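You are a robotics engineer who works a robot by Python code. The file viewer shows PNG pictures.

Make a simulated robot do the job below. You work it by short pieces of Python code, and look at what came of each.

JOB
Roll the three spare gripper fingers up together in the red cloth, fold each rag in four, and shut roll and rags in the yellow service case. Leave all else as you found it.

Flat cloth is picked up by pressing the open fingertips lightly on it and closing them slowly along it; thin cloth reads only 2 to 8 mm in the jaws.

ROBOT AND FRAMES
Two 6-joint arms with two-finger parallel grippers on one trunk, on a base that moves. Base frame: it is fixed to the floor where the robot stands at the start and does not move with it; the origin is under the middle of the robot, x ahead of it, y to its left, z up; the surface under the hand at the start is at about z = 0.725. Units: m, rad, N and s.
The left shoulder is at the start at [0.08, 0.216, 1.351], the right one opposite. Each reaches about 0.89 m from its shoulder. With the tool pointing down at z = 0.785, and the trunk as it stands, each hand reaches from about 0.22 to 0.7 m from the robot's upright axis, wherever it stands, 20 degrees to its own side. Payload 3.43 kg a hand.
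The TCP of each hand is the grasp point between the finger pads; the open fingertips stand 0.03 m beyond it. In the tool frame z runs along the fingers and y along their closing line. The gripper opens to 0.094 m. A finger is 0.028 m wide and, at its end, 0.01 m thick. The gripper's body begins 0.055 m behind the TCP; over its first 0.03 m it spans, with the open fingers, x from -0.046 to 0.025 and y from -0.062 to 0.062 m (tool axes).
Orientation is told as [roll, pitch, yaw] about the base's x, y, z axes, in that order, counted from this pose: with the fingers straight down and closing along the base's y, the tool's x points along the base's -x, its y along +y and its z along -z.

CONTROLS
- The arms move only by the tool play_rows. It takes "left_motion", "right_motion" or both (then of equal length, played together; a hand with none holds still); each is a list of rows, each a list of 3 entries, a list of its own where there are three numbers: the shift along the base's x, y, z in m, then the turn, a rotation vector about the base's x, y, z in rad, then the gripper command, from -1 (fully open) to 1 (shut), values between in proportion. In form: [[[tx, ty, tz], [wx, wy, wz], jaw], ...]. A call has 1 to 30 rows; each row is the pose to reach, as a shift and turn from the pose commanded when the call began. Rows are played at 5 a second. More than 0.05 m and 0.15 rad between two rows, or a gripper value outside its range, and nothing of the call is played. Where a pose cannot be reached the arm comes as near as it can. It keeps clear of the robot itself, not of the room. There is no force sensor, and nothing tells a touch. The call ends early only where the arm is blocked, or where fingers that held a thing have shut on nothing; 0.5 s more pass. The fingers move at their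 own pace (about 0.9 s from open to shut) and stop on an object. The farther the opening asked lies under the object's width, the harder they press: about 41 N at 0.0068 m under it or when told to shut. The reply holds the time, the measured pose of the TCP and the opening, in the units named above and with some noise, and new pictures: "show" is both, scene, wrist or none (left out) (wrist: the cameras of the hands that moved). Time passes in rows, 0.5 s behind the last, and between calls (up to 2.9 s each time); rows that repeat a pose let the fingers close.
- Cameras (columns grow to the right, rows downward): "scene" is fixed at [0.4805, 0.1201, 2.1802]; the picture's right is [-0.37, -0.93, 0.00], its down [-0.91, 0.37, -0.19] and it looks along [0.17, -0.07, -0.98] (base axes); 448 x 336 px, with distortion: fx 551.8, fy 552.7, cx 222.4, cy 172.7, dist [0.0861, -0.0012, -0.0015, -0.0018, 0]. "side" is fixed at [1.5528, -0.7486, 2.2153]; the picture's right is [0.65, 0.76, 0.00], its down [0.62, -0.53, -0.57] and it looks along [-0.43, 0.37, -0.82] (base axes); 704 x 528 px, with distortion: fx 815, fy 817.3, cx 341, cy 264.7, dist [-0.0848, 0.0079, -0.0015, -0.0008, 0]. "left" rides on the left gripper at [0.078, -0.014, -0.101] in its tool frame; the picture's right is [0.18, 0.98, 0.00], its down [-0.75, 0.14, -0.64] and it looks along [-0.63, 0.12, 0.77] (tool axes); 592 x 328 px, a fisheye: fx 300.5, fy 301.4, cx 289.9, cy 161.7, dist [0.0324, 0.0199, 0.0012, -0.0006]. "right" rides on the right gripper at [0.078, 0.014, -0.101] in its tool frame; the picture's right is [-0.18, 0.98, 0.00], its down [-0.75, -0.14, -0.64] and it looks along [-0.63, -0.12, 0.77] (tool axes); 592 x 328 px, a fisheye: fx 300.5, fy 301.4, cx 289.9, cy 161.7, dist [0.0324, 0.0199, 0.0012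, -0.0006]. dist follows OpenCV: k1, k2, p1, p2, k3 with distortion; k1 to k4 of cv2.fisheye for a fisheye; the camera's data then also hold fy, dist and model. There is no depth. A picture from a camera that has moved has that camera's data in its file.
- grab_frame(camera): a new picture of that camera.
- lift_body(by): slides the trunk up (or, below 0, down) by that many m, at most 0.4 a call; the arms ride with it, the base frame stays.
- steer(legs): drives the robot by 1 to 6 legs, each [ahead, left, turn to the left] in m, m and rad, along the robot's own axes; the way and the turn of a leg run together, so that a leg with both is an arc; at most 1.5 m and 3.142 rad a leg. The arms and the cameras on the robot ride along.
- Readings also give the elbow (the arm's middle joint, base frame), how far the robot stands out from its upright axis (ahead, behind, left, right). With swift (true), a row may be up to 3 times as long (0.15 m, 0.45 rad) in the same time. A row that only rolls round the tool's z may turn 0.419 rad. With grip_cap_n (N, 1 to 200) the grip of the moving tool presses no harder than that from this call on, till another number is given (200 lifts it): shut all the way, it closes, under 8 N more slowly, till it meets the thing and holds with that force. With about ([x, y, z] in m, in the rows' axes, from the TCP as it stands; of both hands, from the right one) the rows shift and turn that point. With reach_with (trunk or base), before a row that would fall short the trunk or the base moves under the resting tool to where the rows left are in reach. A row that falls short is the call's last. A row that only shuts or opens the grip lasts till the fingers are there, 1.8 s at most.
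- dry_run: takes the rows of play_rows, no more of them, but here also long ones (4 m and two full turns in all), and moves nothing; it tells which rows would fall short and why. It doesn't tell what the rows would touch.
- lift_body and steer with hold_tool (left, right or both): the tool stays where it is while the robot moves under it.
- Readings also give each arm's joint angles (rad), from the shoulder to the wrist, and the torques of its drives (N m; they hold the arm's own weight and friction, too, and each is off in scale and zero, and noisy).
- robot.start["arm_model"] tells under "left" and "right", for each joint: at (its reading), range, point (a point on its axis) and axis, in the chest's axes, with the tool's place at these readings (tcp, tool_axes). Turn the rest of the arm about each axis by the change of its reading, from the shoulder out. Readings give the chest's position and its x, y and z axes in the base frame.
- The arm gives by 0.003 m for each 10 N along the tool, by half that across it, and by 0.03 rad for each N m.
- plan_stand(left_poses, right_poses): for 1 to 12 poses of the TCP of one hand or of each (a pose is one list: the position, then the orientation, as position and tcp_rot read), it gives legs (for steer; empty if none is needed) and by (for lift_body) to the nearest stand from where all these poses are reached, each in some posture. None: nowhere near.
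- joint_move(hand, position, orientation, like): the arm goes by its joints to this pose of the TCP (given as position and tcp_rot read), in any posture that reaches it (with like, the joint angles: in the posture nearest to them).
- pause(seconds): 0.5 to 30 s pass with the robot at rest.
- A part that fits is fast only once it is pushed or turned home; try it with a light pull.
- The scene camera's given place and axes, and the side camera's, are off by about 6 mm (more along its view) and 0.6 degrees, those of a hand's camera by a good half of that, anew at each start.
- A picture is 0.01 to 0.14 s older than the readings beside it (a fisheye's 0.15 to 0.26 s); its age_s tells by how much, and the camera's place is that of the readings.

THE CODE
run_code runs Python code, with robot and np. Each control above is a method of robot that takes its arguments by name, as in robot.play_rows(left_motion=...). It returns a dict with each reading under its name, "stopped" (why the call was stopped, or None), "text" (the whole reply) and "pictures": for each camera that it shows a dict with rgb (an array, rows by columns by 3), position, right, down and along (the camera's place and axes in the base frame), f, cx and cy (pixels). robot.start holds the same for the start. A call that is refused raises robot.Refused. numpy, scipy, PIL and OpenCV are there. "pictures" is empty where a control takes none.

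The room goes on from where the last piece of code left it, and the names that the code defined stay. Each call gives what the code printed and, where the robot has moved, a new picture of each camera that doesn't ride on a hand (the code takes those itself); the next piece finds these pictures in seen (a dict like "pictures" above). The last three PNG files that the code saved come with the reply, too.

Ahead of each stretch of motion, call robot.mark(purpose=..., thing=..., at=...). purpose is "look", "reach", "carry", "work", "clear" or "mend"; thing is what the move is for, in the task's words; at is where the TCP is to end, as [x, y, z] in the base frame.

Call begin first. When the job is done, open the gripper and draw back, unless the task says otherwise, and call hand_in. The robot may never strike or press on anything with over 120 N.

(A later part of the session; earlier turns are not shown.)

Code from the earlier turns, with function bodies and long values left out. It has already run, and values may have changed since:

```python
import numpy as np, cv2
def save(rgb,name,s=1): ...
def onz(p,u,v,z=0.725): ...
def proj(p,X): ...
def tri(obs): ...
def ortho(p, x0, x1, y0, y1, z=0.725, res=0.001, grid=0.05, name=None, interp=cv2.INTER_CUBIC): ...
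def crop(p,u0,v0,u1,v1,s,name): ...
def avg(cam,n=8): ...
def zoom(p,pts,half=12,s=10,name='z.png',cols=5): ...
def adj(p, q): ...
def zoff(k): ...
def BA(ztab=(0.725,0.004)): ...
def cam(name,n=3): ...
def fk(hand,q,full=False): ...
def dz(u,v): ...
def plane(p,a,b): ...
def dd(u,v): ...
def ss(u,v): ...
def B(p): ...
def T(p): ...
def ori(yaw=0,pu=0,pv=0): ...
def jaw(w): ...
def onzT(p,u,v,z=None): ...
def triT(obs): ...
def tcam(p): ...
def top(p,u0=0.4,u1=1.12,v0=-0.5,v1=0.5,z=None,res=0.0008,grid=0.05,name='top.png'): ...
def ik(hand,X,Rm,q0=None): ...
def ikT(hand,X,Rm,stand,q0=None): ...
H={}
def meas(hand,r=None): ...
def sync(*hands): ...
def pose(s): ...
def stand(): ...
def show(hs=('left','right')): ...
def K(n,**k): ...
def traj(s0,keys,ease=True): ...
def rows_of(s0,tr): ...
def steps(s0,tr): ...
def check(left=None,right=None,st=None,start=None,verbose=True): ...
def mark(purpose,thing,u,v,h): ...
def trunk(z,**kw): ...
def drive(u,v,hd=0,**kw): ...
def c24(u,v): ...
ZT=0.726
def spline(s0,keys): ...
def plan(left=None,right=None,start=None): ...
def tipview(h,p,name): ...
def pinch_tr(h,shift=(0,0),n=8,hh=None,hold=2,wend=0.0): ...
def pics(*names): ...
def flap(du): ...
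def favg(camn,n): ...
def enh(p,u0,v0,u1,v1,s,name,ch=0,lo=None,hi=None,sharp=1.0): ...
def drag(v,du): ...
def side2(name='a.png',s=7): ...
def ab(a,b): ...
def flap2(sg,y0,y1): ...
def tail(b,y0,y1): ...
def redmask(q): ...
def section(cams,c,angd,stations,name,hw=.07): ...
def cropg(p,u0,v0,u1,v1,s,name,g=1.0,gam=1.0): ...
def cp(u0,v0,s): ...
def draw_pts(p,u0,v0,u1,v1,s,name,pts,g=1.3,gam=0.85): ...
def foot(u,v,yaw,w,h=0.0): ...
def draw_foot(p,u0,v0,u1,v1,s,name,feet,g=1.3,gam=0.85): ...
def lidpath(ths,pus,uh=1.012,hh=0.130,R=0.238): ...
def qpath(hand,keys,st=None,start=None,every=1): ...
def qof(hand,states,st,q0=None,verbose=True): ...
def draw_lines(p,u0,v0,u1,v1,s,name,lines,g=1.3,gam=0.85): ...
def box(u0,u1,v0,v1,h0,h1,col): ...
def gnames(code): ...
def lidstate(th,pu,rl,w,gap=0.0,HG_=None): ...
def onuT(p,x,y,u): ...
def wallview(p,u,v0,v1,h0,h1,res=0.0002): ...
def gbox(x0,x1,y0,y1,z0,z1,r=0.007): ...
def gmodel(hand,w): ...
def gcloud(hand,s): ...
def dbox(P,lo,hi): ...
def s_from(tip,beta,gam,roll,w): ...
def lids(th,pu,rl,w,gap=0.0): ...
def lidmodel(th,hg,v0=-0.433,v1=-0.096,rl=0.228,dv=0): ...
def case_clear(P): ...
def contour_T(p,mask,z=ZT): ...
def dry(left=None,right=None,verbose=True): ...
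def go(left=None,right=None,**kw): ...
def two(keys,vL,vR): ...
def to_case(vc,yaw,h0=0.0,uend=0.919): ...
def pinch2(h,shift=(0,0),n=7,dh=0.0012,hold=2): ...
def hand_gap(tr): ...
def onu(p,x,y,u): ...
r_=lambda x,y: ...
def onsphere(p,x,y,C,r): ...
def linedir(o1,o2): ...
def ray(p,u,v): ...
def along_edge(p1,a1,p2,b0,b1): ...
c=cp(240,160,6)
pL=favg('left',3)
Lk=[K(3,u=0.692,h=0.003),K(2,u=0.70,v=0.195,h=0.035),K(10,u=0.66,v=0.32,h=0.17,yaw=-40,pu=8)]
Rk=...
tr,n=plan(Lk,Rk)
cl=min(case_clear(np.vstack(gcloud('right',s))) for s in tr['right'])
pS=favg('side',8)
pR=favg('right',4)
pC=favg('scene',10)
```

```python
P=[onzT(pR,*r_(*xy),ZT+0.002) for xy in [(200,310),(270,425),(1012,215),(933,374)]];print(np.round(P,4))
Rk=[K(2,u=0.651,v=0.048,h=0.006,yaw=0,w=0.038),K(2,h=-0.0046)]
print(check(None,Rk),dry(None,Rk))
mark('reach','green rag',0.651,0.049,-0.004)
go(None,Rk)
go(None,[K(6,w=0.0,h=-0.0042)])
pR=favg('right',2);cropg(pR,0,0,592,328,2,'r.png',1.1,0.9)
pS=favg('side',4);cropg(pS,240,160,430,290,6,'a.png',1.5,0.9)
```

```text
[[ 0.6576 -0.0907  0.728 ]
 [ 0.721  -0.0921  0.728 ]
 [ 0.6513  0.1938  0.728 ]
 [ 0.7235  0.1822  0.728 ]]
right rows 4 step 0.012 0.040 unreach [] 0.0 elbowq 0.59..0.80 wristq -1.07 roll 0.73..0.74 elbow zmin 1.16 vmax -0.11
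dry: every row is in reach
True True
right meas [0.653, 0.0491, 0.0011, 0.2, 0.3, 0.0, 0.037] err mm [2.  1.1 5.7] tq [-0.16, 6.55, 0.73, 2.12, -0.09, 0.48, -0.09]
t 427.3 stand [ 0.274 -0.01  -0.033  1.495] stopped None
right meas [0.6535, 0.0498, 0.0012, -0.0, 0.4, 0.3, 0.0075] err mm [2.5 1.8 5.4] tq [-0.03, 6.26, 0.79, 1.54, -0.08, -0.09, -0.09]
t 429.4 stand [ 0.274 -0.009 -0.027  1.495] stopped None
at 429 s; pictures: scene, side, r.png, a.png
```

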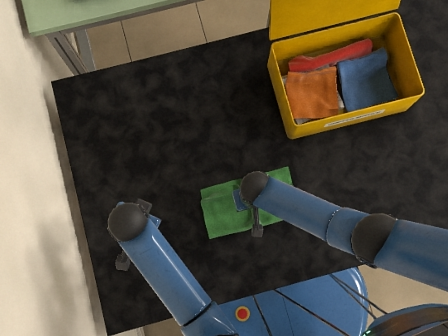

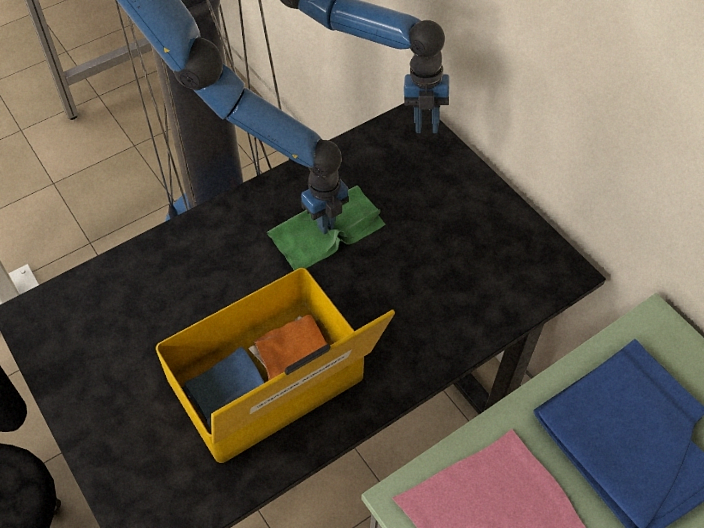

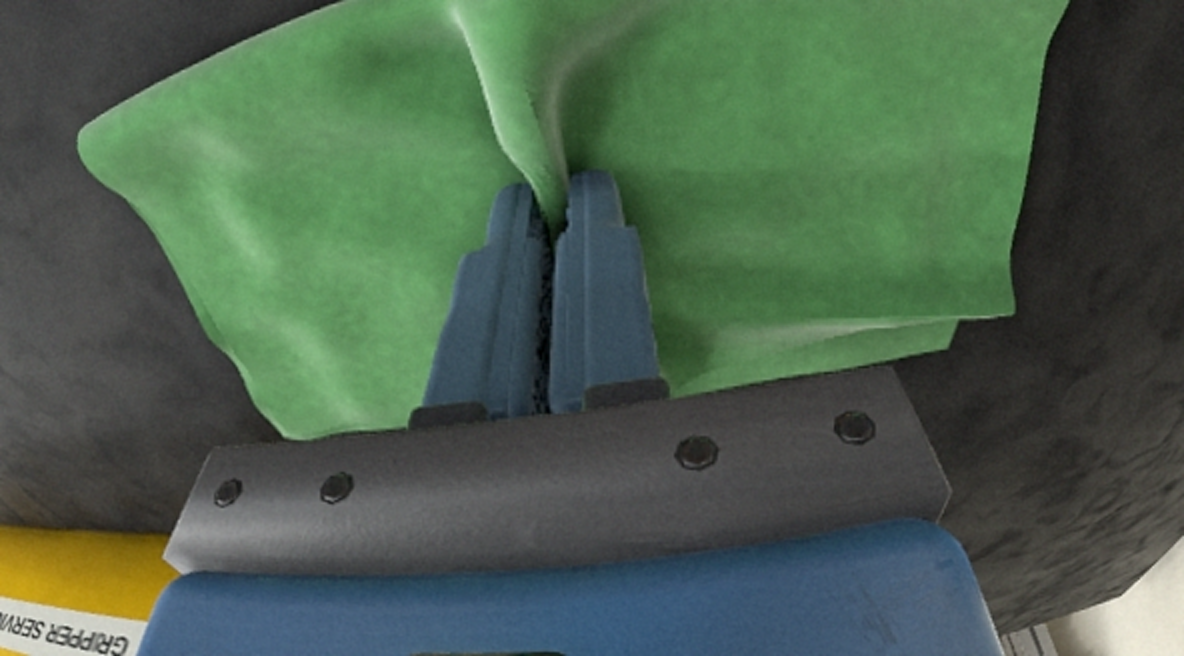

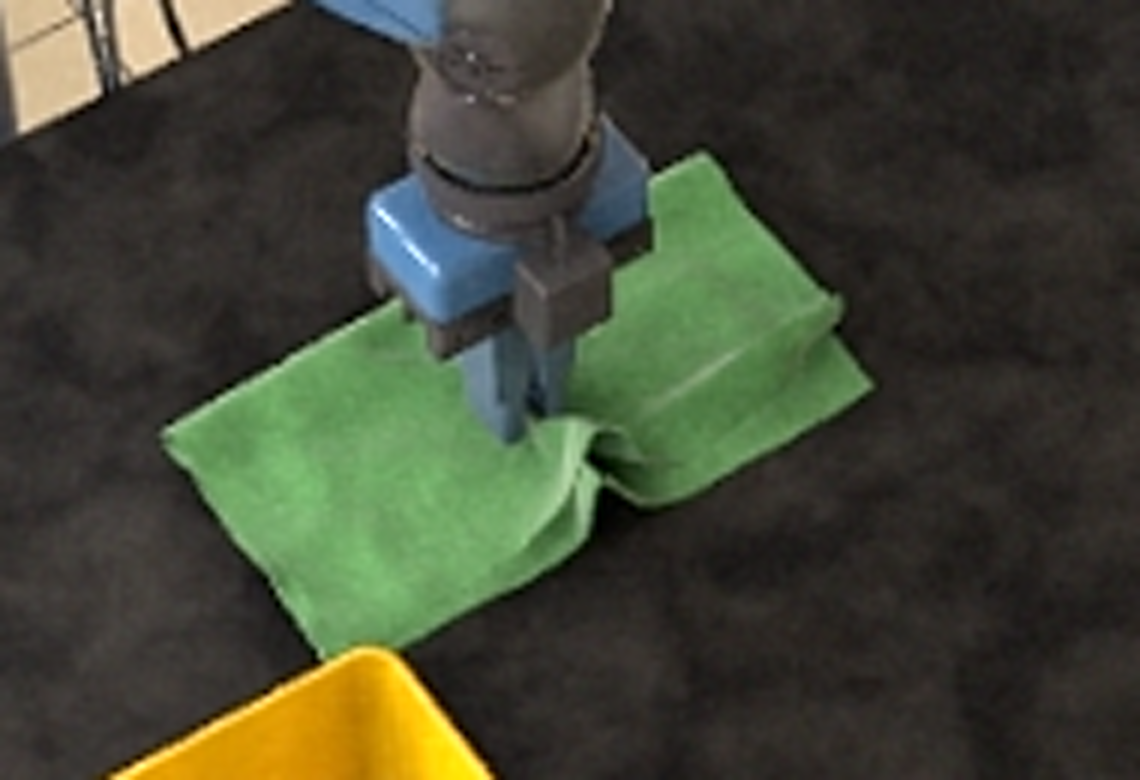

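```python
mark('work','green rag',0.665,0.02,0.175)
go(None,[K(2,h=-0.0005),K(2,h=0.002),K(2,h=0.025),K(4,u=0.654,h=0.115,pu=2),K(3,u=0.665,v=0.02,h=0.175,pu=5)])
pS=favg('side',2);pS=favg('side',4);cropg(pS,240,130,400,280,7,'a.png',1.4,0.85)
pR=favg('right',2);cropg(pR,0,0,592,328,2,'r.png',1.1,0.9)
pC=favg('scene',6);cropg(pC,210,140,310,230,10,'b.png',1.25,1.0)
```

```text
right meas [0.6659, 0.0193, 0.1755, -0.0, 4.9, -0.1, 0.0065] err mm [ 0.9 -0.7  0.5] tq [-0.35, 8.18, 0.72, 7.13, -0.23, 0.12, -0.06]
t 432.5 stand [ 0.276 -0.009 -0.027  1.495] stopped None
at 433 s; pictures: scene, side, a.png, r.png, b.png
```

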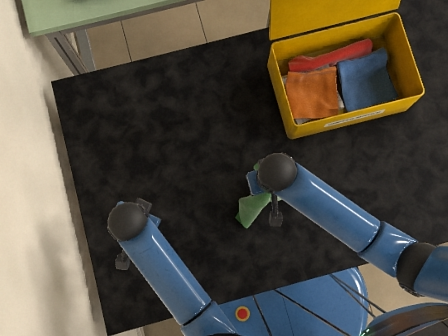

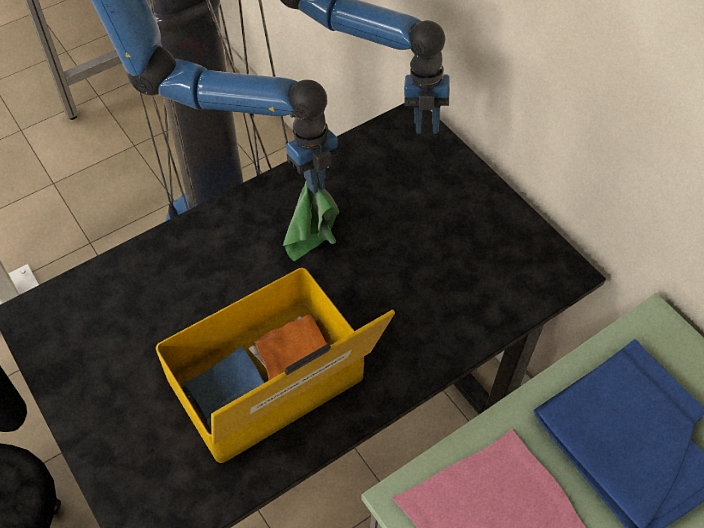

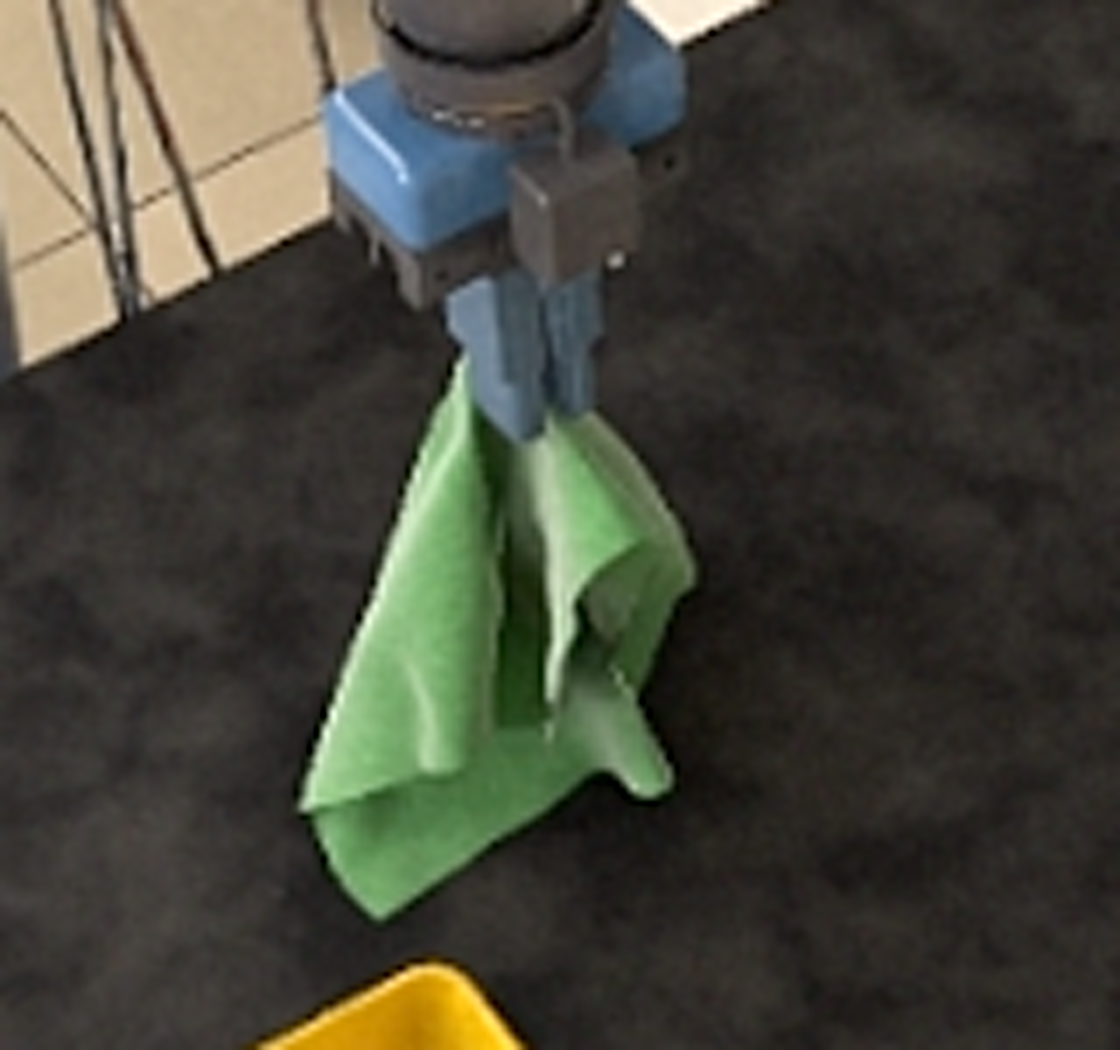

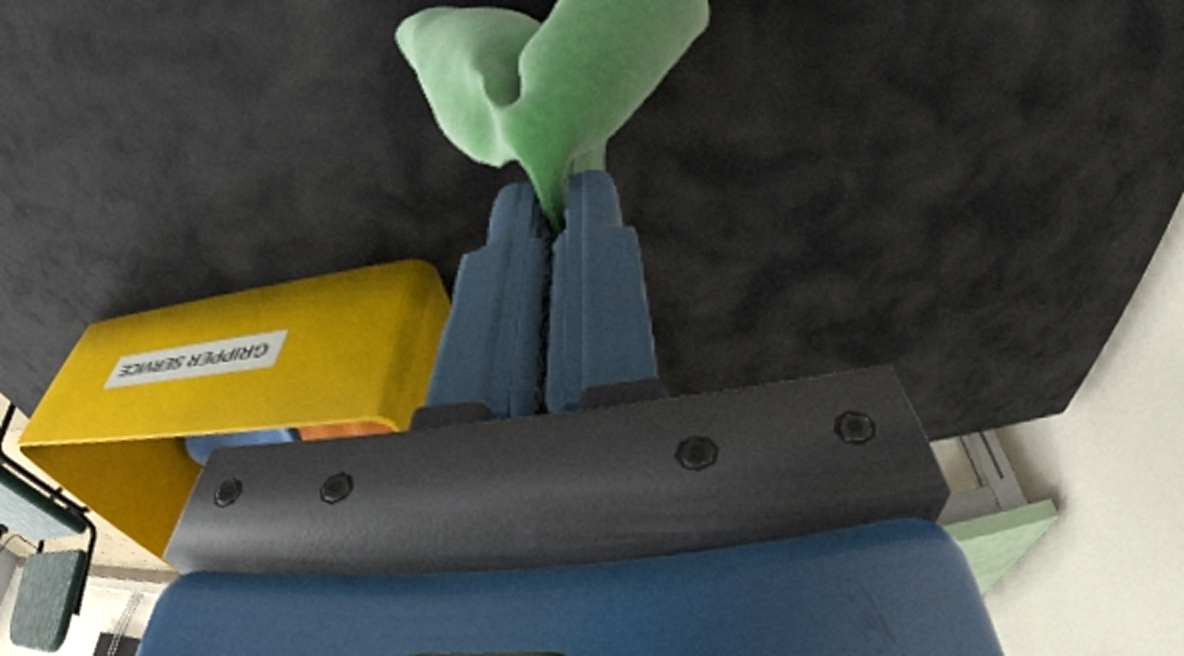

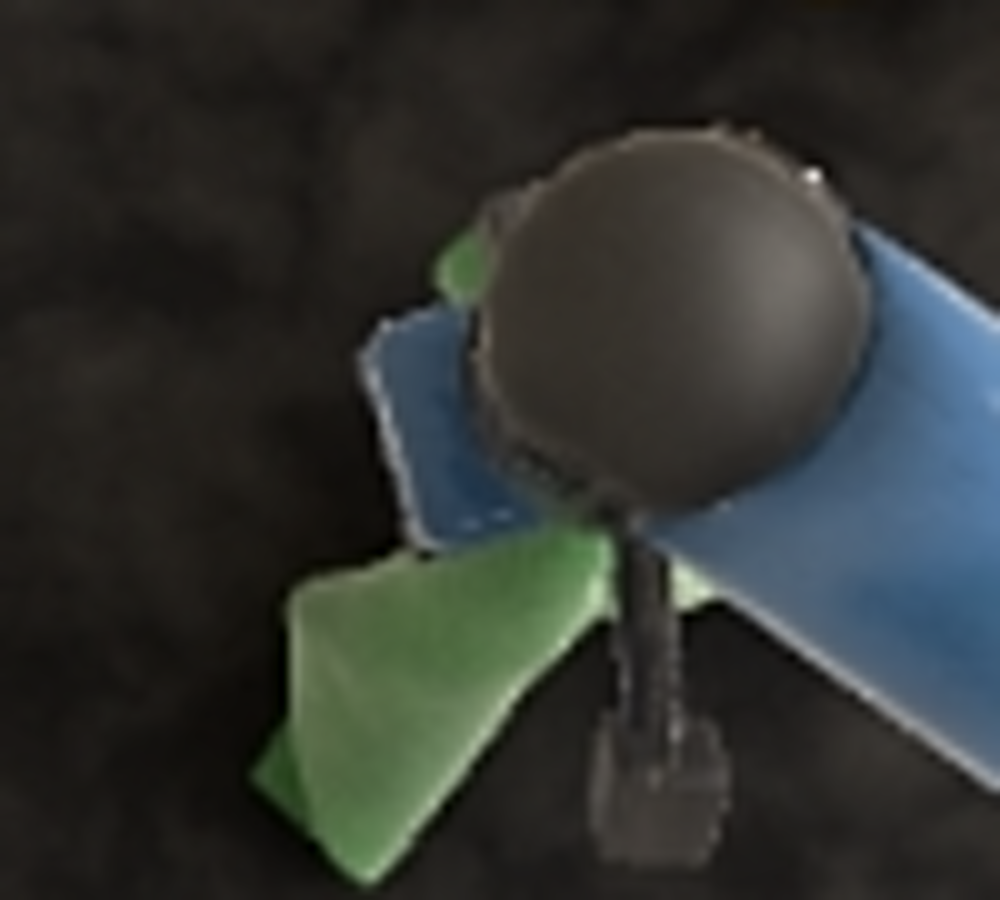

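```python
pS=favg('side',16);cropg(pS,272,172,352,268,12,'a.png',1.5,0.85)
pL=favg('left',6);cropg(pL,0,0,296,328,3,'l.png',1.3,0.9)
pC=favg('scene',10)
tipR=H['right'][:3]+[0,0,ZT];c=cp(240,130,7)
for nm,xy in [('low corner',(380,920)),('left tip',(302,808)),('flute',(660,795)),('right wing',(695,580)),('hem top',(640,545)),('thin',(550,740))]:
    o_,d_=ray(pS,*c(*xy));X0=onzT(pS,*c(*xy),ZT);X1=onzT(pS,*c(*xy),ZT+0.1)
    print(nm,[(z,np.round(onzT(pS,*c(*xy),ZT+z)[:2],3),round(float(np.linalg.norm(onzT(pS,*c(*xy),ZT+z)-tipR)),3)) for z in (0.0,0.03,0.06,0.09)])
b=cp(210,140,10)
print(triT([(pS,*c(695,580)),(pC,*b(290,600))]),triT([(pS,*c(695,580)),(pC,*b(370,880))]),triT([(pS,*c(660,795)),(pC,*b(435,270))]))
```

```text
low corner [(0.0, array([ 0.688, -0.06 ]), 0.194), (0.03, array([ 0.707, -0.07 ]), 0.176), (0.06, array([ 0.726, -0.08 ]), 0.164), (0.09, array([ 0.745, -0.091]), 0.161)]
left tip [(0.0, array([ 0.636, -0.057]), 0.193), (0.03, array([ 0.656, -0.067]), 0.169), (0.06, array([ 0.676, -0.078]), 0.151), (0.09, array([ 0.696, -0.088]), 0.141)]
flute [(0.0, array([0.697, 0.042]), 0.179), (0.03, array([0.716, 0.03 ]), 0.154), (0.06, array([0.735, 0.017]), 0.134), (0.09, array([0.753, 0.005]), 0.123)]
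right wing [(0.0, array([0.63 , 0.102]), 0.196), (0.03, array([0.65 , 0.088]), 0.161), (0.06, array([0.67 , 0.074]), 0.127), (0.09, array([0.69 , 0.061]), 0.098)]
hem top [(0.0, array([0.607, 0.095]), 0.199), (0.03, array([0.628, 0.081]), 0.162), (0.06, array([0.648, 0.068]), 0.126), (0.09, array([0.669, 0.055]), 0.092)]
thin [(0.0, array([0.659, 0.025]), 0.175), (0.03, array([0.678, 0.013]), 0.146), (0.06, array([0.697, 0.001]), 0.121), (0.09, array([ 0.717, -0.011]), 0.104)]
(array([0.66216431, 0.07984505, 0.77418858]), [0.0001, 0.0001]) (array([0.60558419, 0.09245537, 0.70760945]), [0.0213, 0.0213]) (array([0.73321542, 0.02008542, 0.7823597 ]), [0.0016, 0.0016])
at 433 s; pictures: a.png, l.png
```

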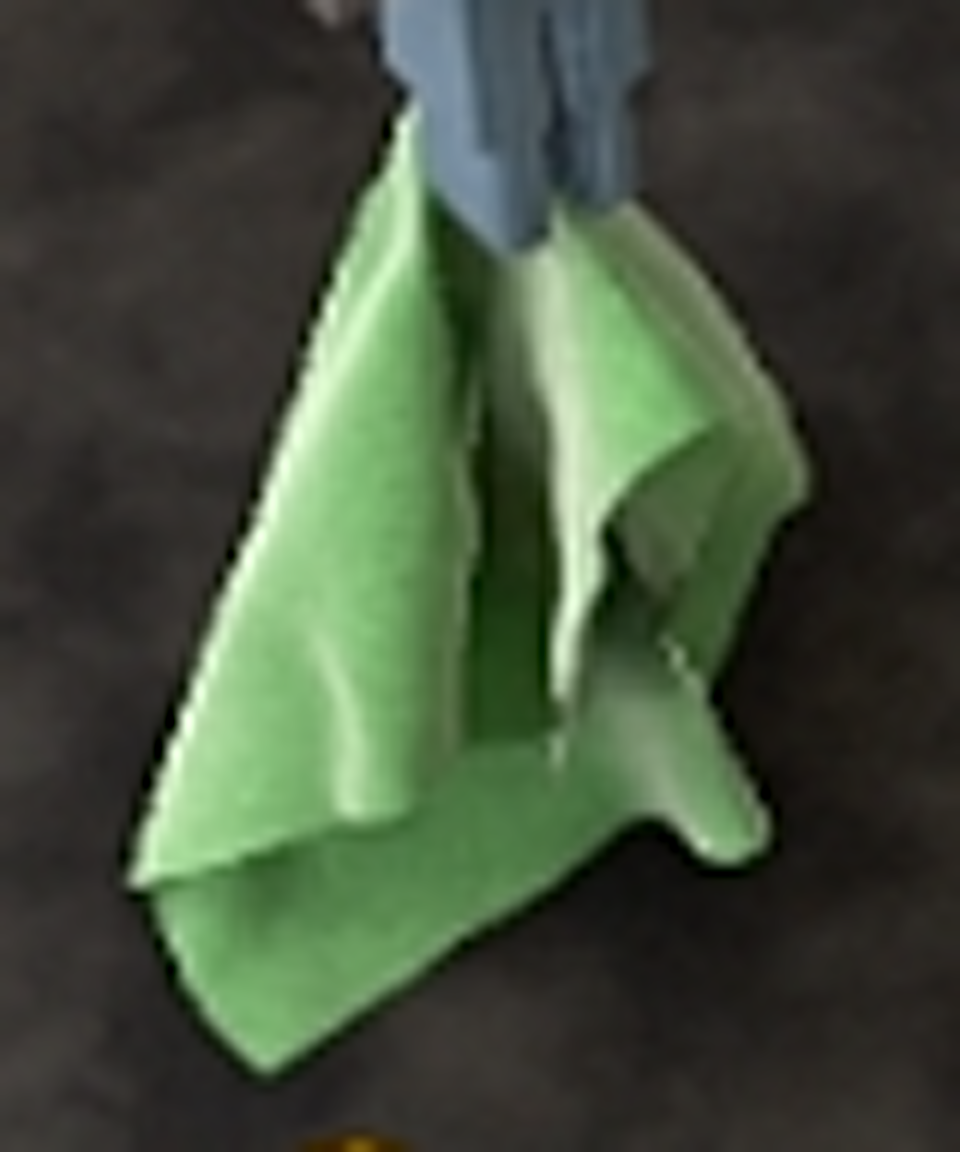

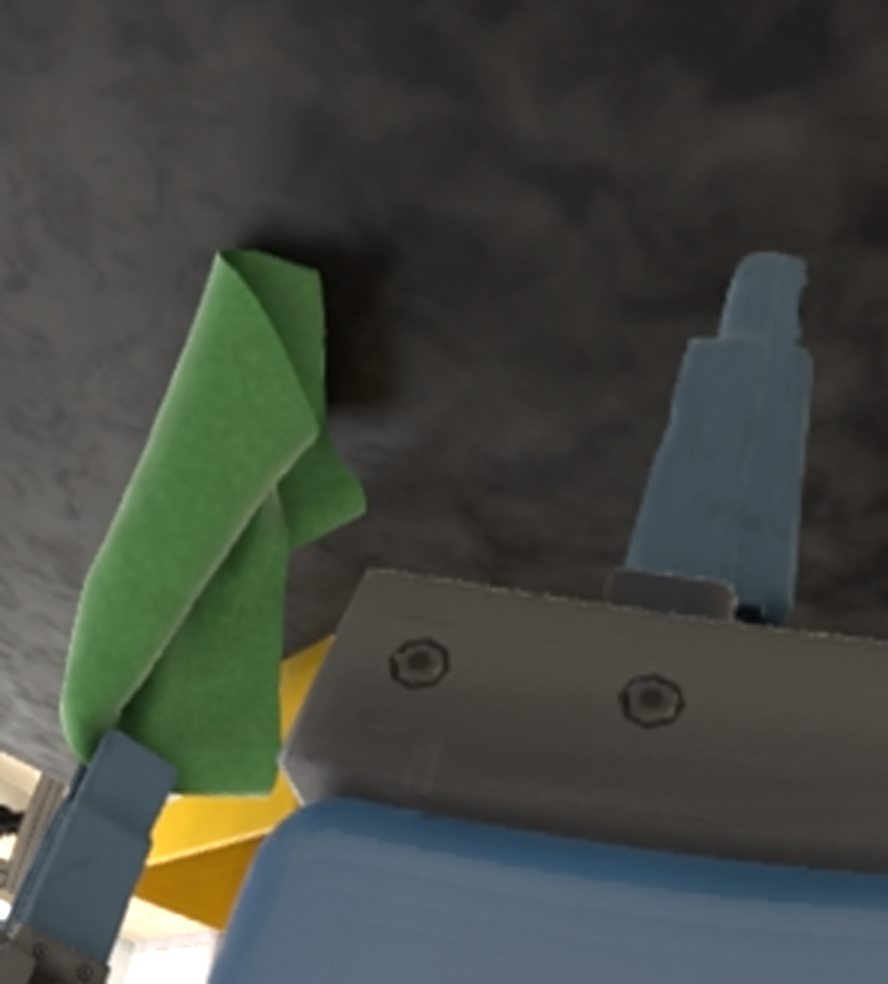

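```python
Rk=[K(3,u=0.605,v=0.025,h=0.135,pu=4),K(3,u=0.55,v=0.03,h=0.075,pu=1),K(2,u=0.525,v=0.03,h=0.035,pu=0)]
print(check(None,Rk),dry(None,Rk))
mark('mend','green rag',0.525,0.03,0.035)
go(None,Rk)
pS=favg('side',10);cropg(pS,240,160,400,290,7,'a.png',1.5,0.85)
pC=favg('scene',10);top(pC,0.42,0.8,-0.15,0.25,z=ZT+0.003,res=0.0004,grid=0.025,name='top.png')
pL=favg('left',6);cropg(pL,0,0,296,328,3,'l.png',1.3,0.9)
```

```text
right rows 8 step 0.028 0.021 unreach [] 0.0 elbowq 1.31..1.63 wristq -1.60 roll 0.73..0.98 elbow zmin 1.13 vmax -0.19
dry: every row is in reach
True True
right meas [0.5254, 0.0295, 0.035, -0.1, 0.1, -0.1, 0.0065] err mm [ 0.4 -0.5  0. ] tq [0.27, 5.43, 0.71, 6.33, -0.07, -0.09, -0.15]
t 435.5 stand [ 0.276 -0.009 -0.027  1.495] stopped None
at 435 s; pictures: scene, side, a.png, top.png, l.png
```

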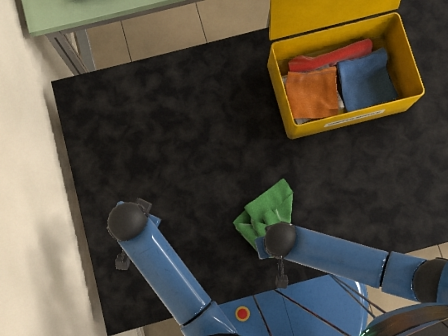

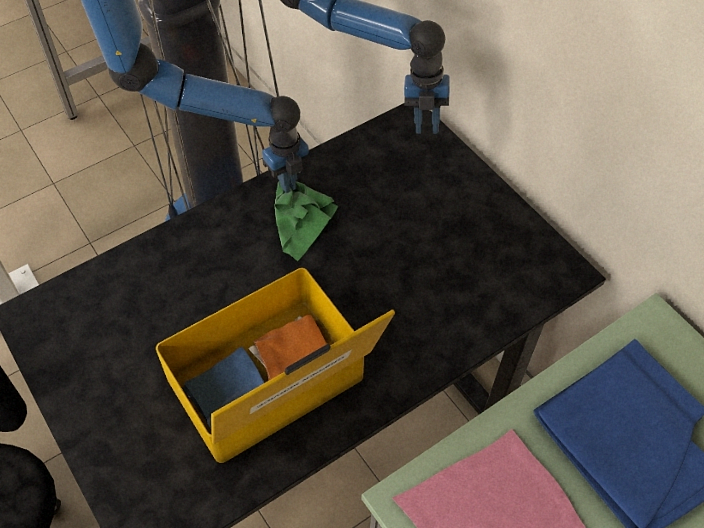

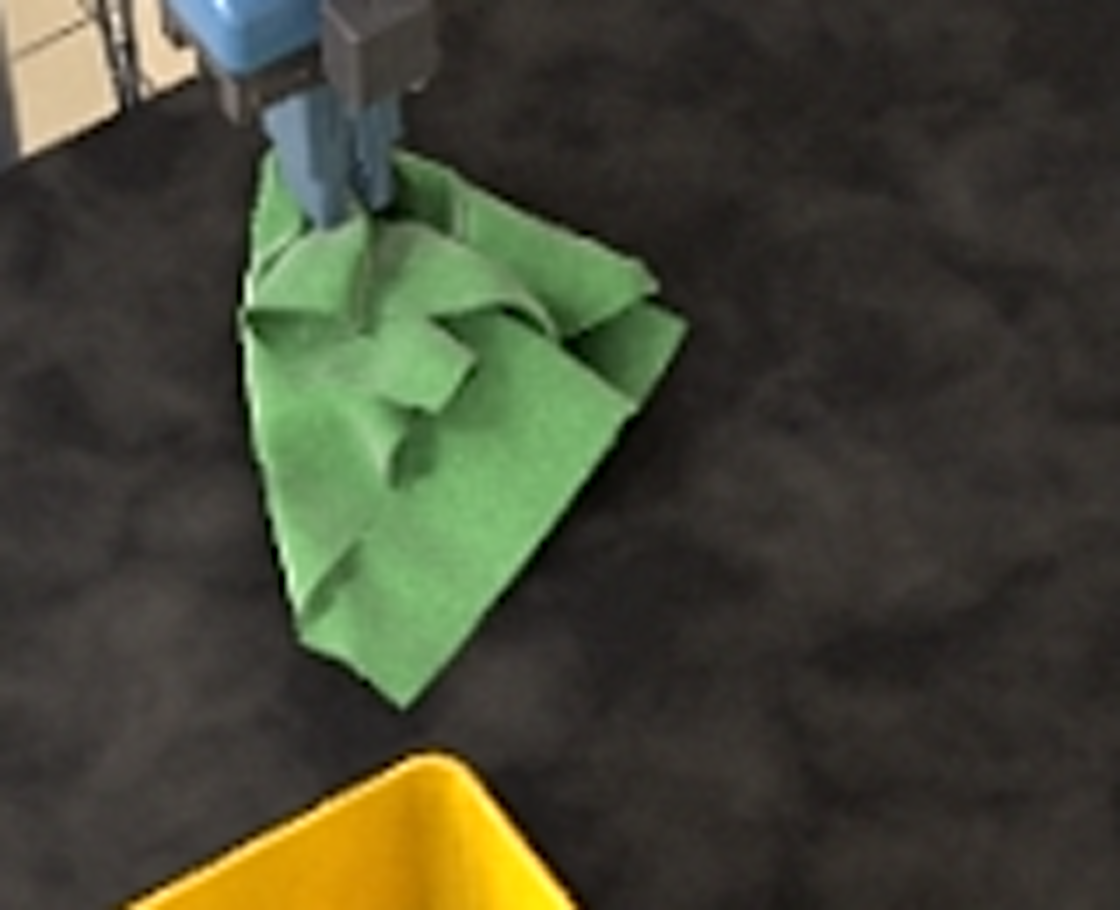

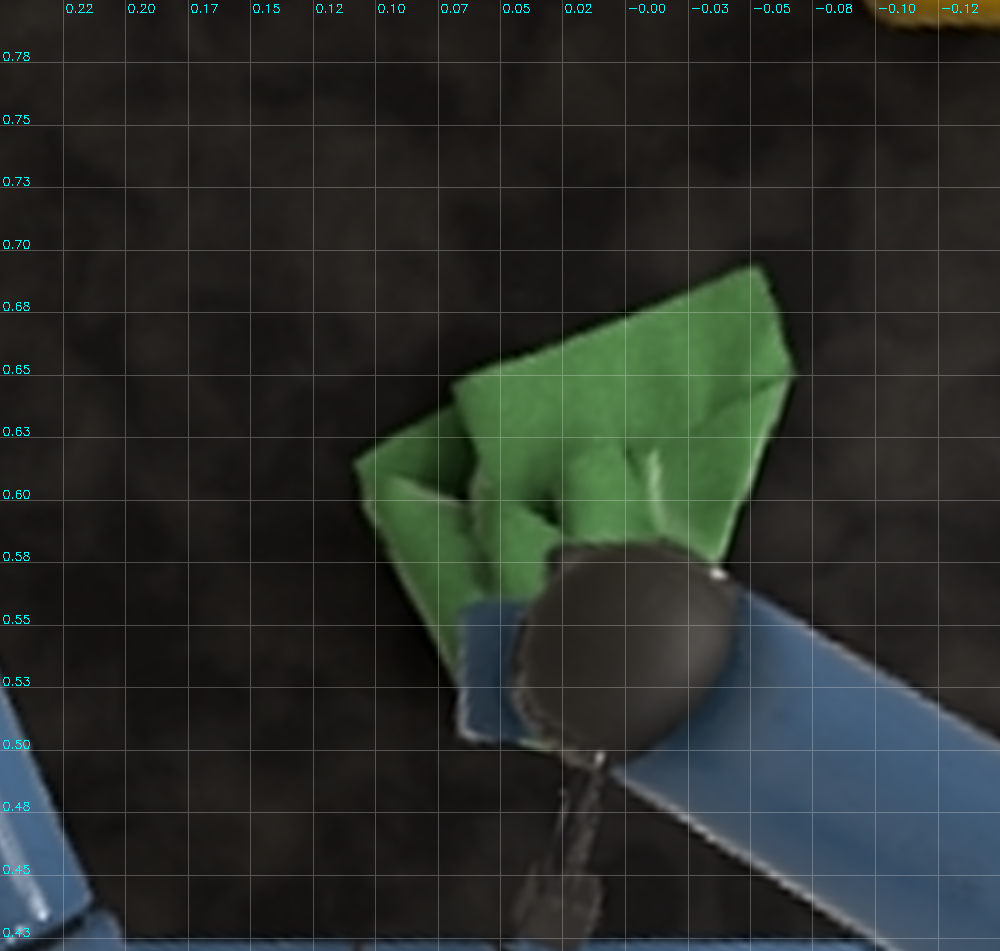

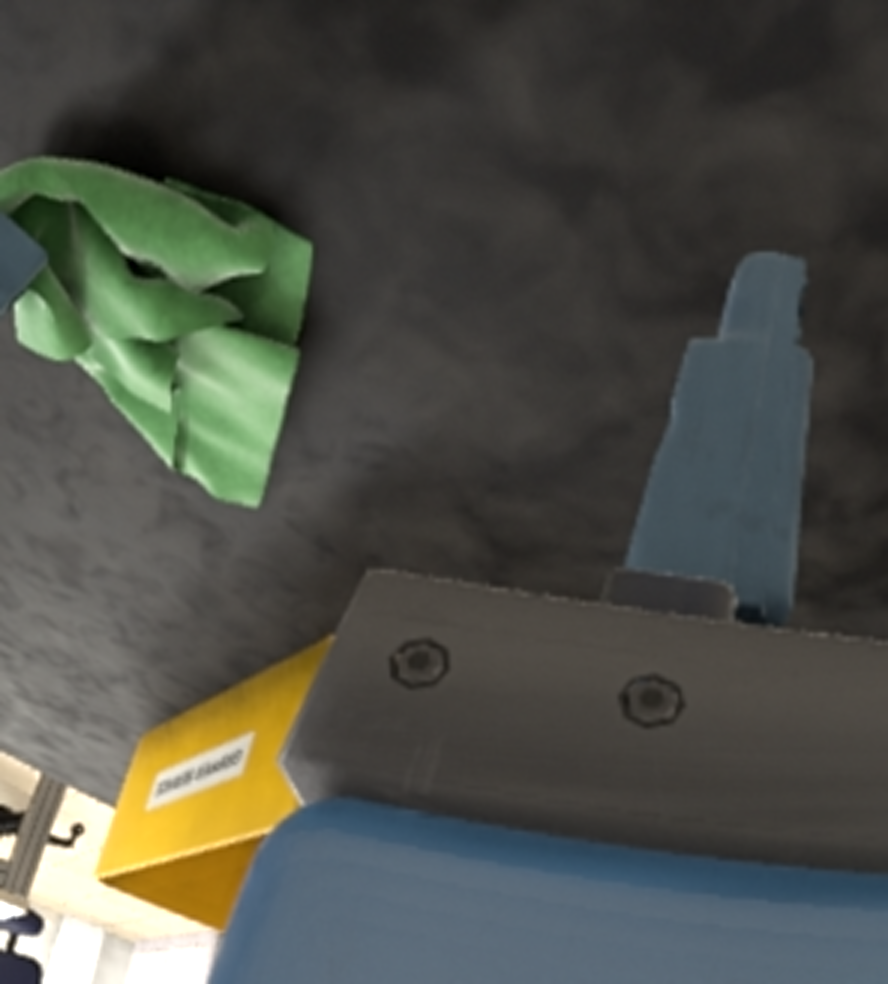

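```python
Lc=np.array([0.615,0.108]);eL=np.array([0.645,0.055])-Lc;eL/=np.linalg.norm(eL);ywL=np.degrees(np.arctan2(eL[0],-eL[1]));print(eL,ywL)
nL=np.array([eL[1],-eL[0]]);print(nL)
cL=Lc+0.023*eL-0.002*nL
Rk=[K(2,u=0.52,v=0.005,h=0.022),K(2,w=0.03),K(2,u=0.525,v=-0.005,h=0.07),K(7,u=0.675,v=-0.085,h=0.075,yaw=18,w=0.03),K(3,u=0.685,v=-0.09,h=0.06,yaw=20)]
Lk=[K(6),K(7,u=0.64,v=0.16,h=0.09,yaw=12,pu=2,w=0.028),K(3,u=cL[0],v=cL[1],h=0.05,yaw=ywL,pu=0,pv=0)]
print(check(Lk,Rk),dry(Lk,Rk))
tr,n=plan(Lk,Rk);cl=min(case_clear(np.vstack(gcloud('right',s))) for s in tr['right']);print(cl,hand_gap(tr))
```

```text
[ 0.49259822 -0.87025686] 29.511498557090338
[-0.87025686 -0.49259822]
left rows 19 step 0.029 0.147 unreach [] 0.0 elbowq 1.40..1.85 wristq -1.55 roll -1.09..0.92 elbow zmin 1.13 vmax 0.21
right rows 19 step 0.028 0.053 unreach [] 0.0 elbowq 1.26..1.55 wristq -1.38 roll 0.04..0.97 elbow zmin 1.13 vmax -0.20
dry: every row is in reach
True True
0.053680809422529945 [0.219, 0.231, 0.233, 0.233, 0.233, 0.234, 0.233, 0.234, 0.227, 0.215, 0.201, 0.186, 0.172, 0.158, 0.144, 0.128, 0.108, 0.088, 0.076]
at 435 s; pictures: scene, side
```

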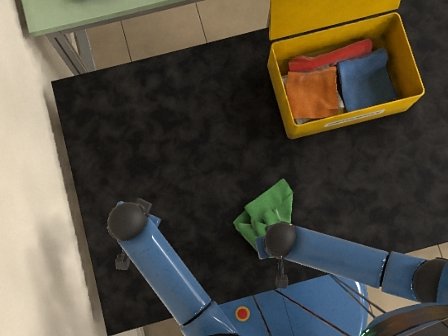

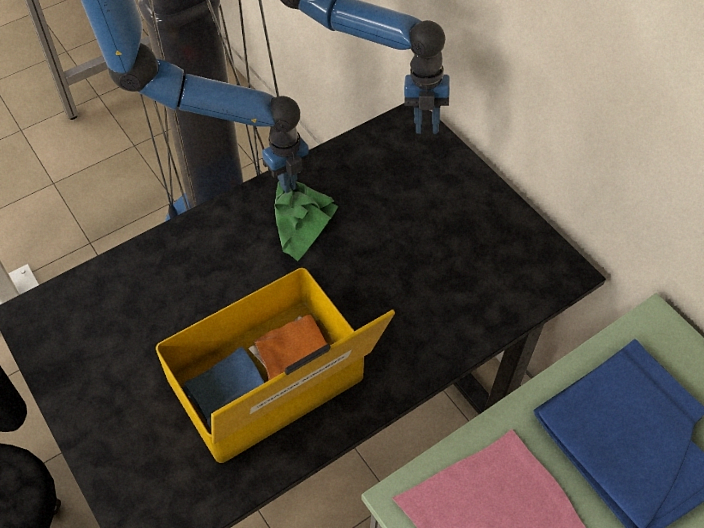

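```python
mark('mend','green rag',cL[0],cL[1],0.05)
go(Lk,Rk)
pS=favg('side',8);cropg(pS,250,160,380,280,8,'a.png',1.5,0.85)
pL=favg('left',5);draw_foot(pL,130,0,430,220,4,'l.png',[(cL[0],cL[1],ywL,0.028,0.001)],1.3,0.9)
pR=favg('right',4);cropg(pR,0,0,592,328,2,'r.png',1.1,0.9)
```

```text
left meas [0.6293, 0.089, 0.0502, 29.7, -0.3, 0.2, 0.0262] err mm [1.2 0.  0.2] tq [0.5, 5.41, 0.09, 6.48, 0.06, -0.11, -0.05]
right meas [0.6854, -0.0901, 0.0604, 19.9, -0.0, 0.1, 0.0295] err mm [ 0.4 -0.1  0.4] tq [0.33, 8.43, 0.75, 5.9, -0.2, 0.02, -0.14]
t 439.9 stand [ 0.276 -0.009 -0.021  1.495] stopped None
at 440 s; pictures: scene, side, a.png, l.png, r.png
```

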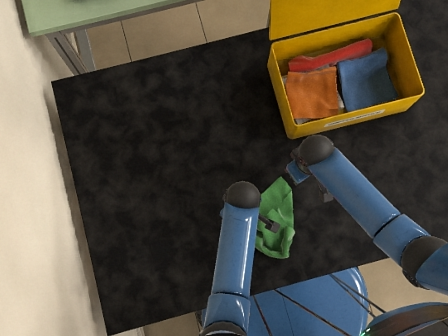

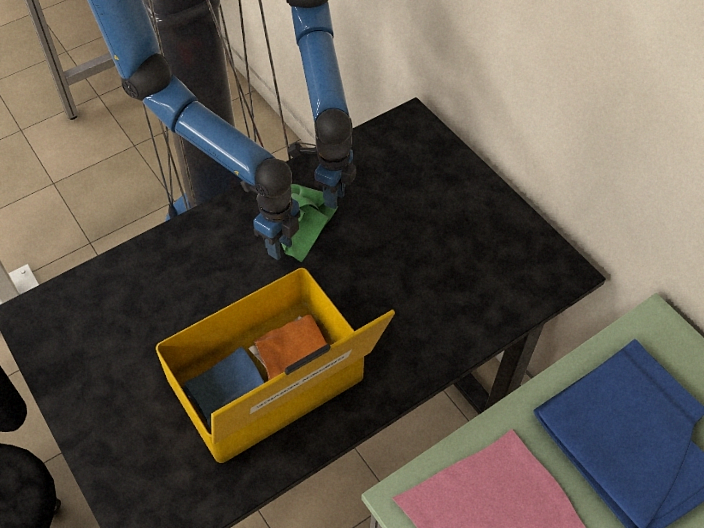

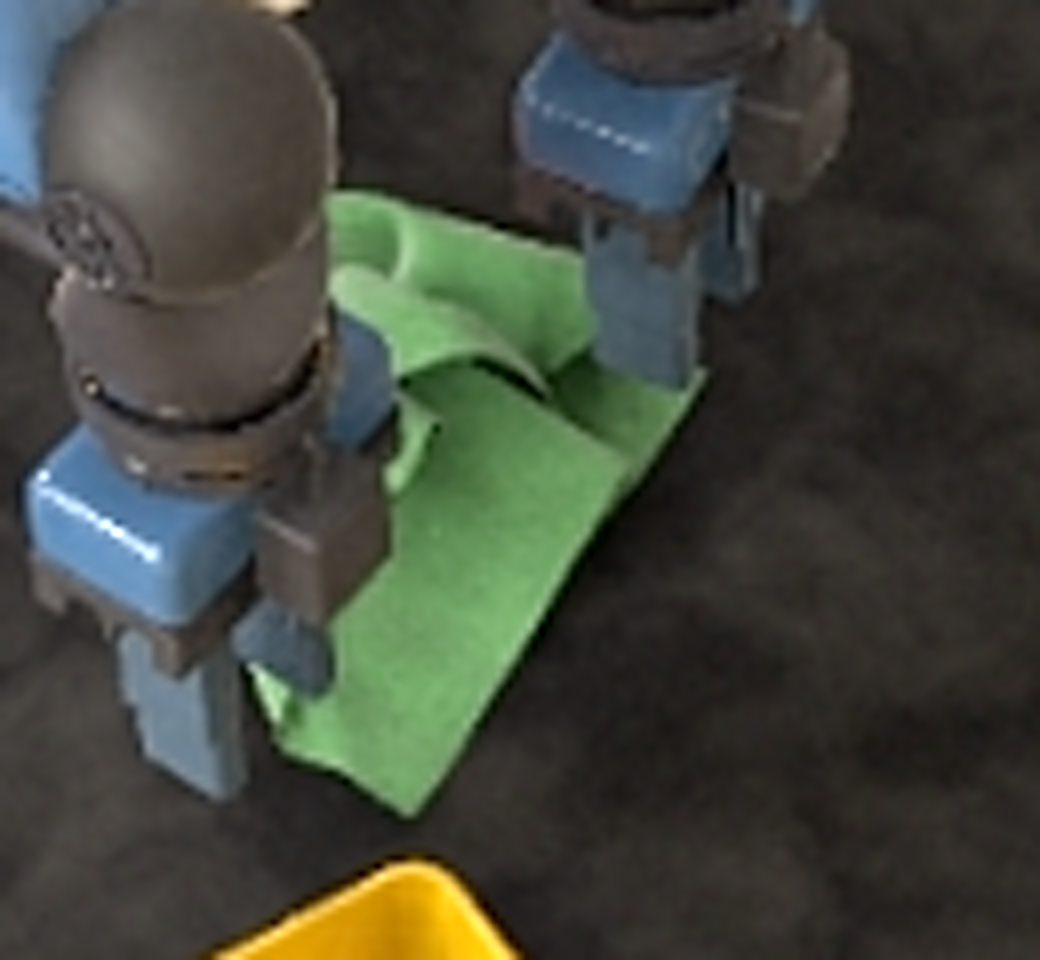

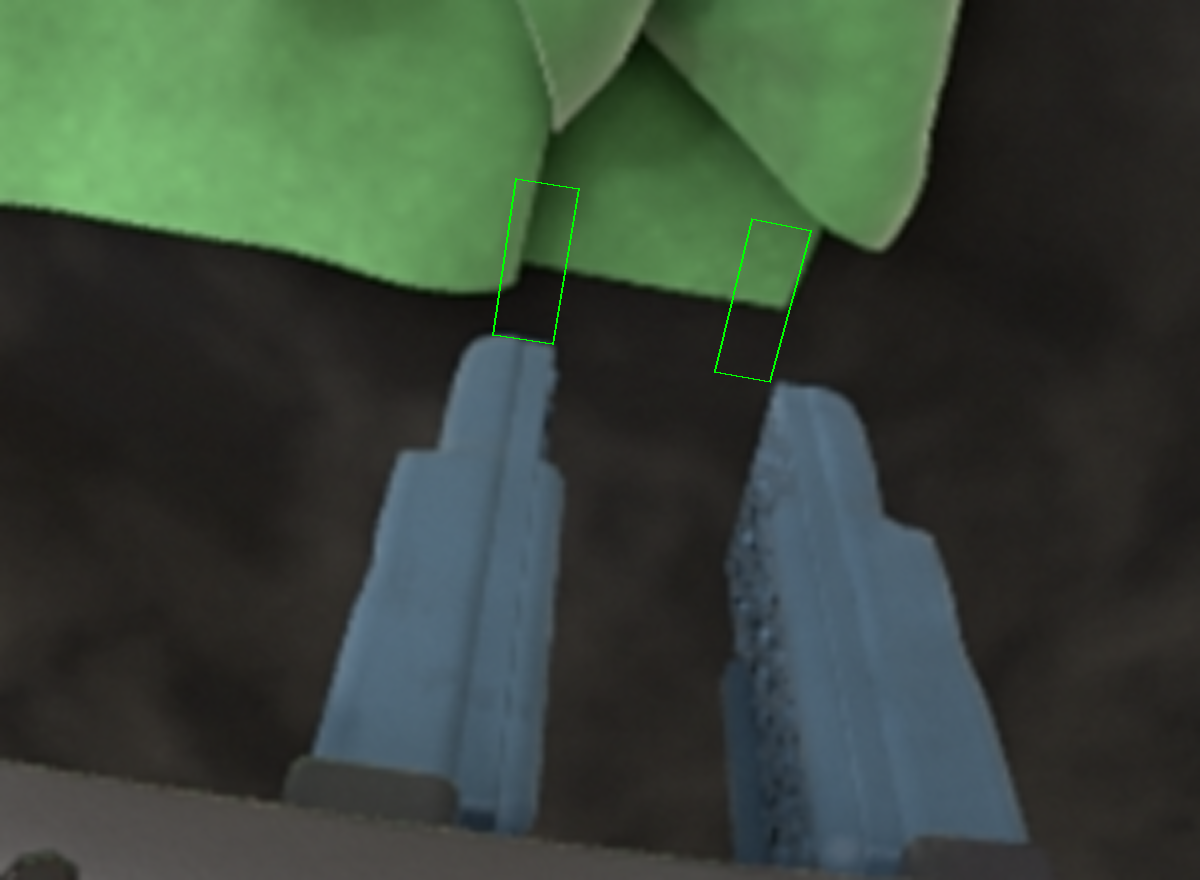

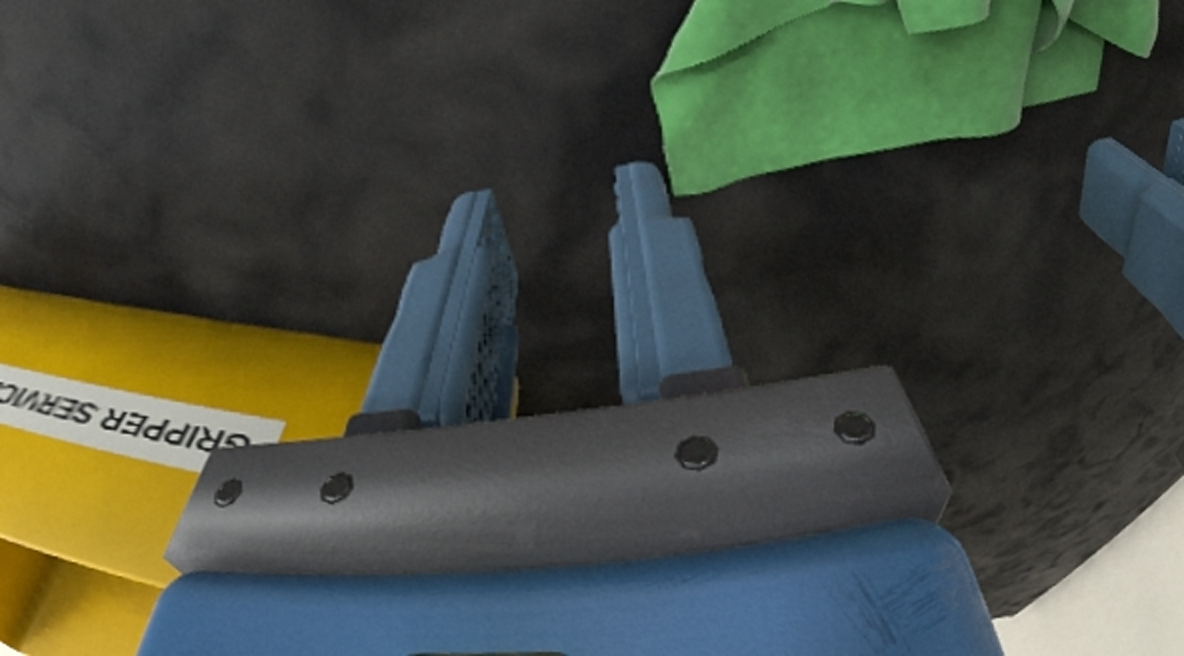

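```python
c=cp(130,0,4)
print('wing',triT([(pL,*c(880,250)),(pR,*r_(1148,57))]))
print('corner',triT([(pL,*c(785,308)),(pR,*r_(1098,90))]))
print('pleat',triT([(pL,*c(518,283)),(pR,*r_(1020,125))]))
print('tip2',triT([(pL,*c(557,130)),(pR,*r_(1040,50))]))
L0=onzT(pL,*c(785,308),ZT+0.001)[:2];L1=onzT(pL,*c(525,264),ZT+0.001)[:2];eL=(L1-L0)/np.linalg.norm(L1-L0);print(L0,L1,eL,np.degrees(np.arctan2(eL[0],-eL[1])))
R0=onzT(pR,*r_(675,196),ZT+0.001)[:2];R1=onzT(pR,*r_(800,168),ZT+0.001)[:2];R2=onzT(pR,*r_(660,130),ZT+0.001)[:2];print(R0,(R1-R0)/np.linalg.norm(R1-R0),(R2-R0)/np.linalg.norm(R2-R0))
```

```text
wing (array([0.59558119, 0.10361398, 0.75154236]), [0.0005, 0.0005])
corner (array([0.61562621, 0.10673322, 0.7333746 ]), [0.0004, 0.0004])
pleat (array([0.6384837 , 0.0704332 , 0.73924467]), [0.0013, 0.0013])
tip2 (array([0.6118462 , 0.05846017, 0.74682888]), [0.0005, 0.0005])
[0.61685927 0.10907587] [0.63841917 0.0711957 ] [ 0.4946523  -0.86909096] 29.646825432056435
[ 0.70326321 -0.04701646] [-0.42703076  0.9042371 ] [-0.90698181 -0.42116979]
at 440 s; pictures: none, as the robot has not moved
```

```python
Lc=np.array([0.6162,0.1078]);nL=np.array([eL[1],-eL[0]])
c0=Lc+0.019*eL-0.002*nL;c1=Lc+0.022*eL+0.003*nL
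mark('mend','green rag',c1[0],c1[1],-0.003)
go([K(2,u=c0[0],v=c0[1],h=0.015,w=0.022),K(1,h=0.005),K(2,u=c1[0],v=c1[1],h=0.0035,w=0.029),K(2,h=-0.0033)],None)
pL=favg('left',3);cropg(pL,130,0,430,220,4,'l0.png',1.3,0.9)
go(pinch2('left',tuple(0.002*eL),n=7,dh=0.001),None)
pL=favg('left',3);cropg(pL,130,0,430,220,4,'l.png',1.3,0.9)
```

```text
left meas [0.6261, 0.0865, 0.0009, 29.6, 0.3, -0.3, 0.0293] err mm [ 1.7 -0.7  4.2] tq [0.16, 4.49, 0.26, 3.23, 0.08, 0.16, -0.05]
t 441.6 stand [ 0.274 -0.009 -0.021  1.495] stopped None
left meas [0.6278, 0.0841, 0.0009, 29.6, 0.3, -0.4, 0.0022] err mm [ 2.3 -1.3  3.2] tq [0.31, 4.58, -0.01, 3.7, -0.19, -0.21, -0.02]
t 445.4 stand [ 0.275 -0.009 -0.027  1.495] stopped None
at 445 s; pictures: scene, side, l0.png, l.png
```

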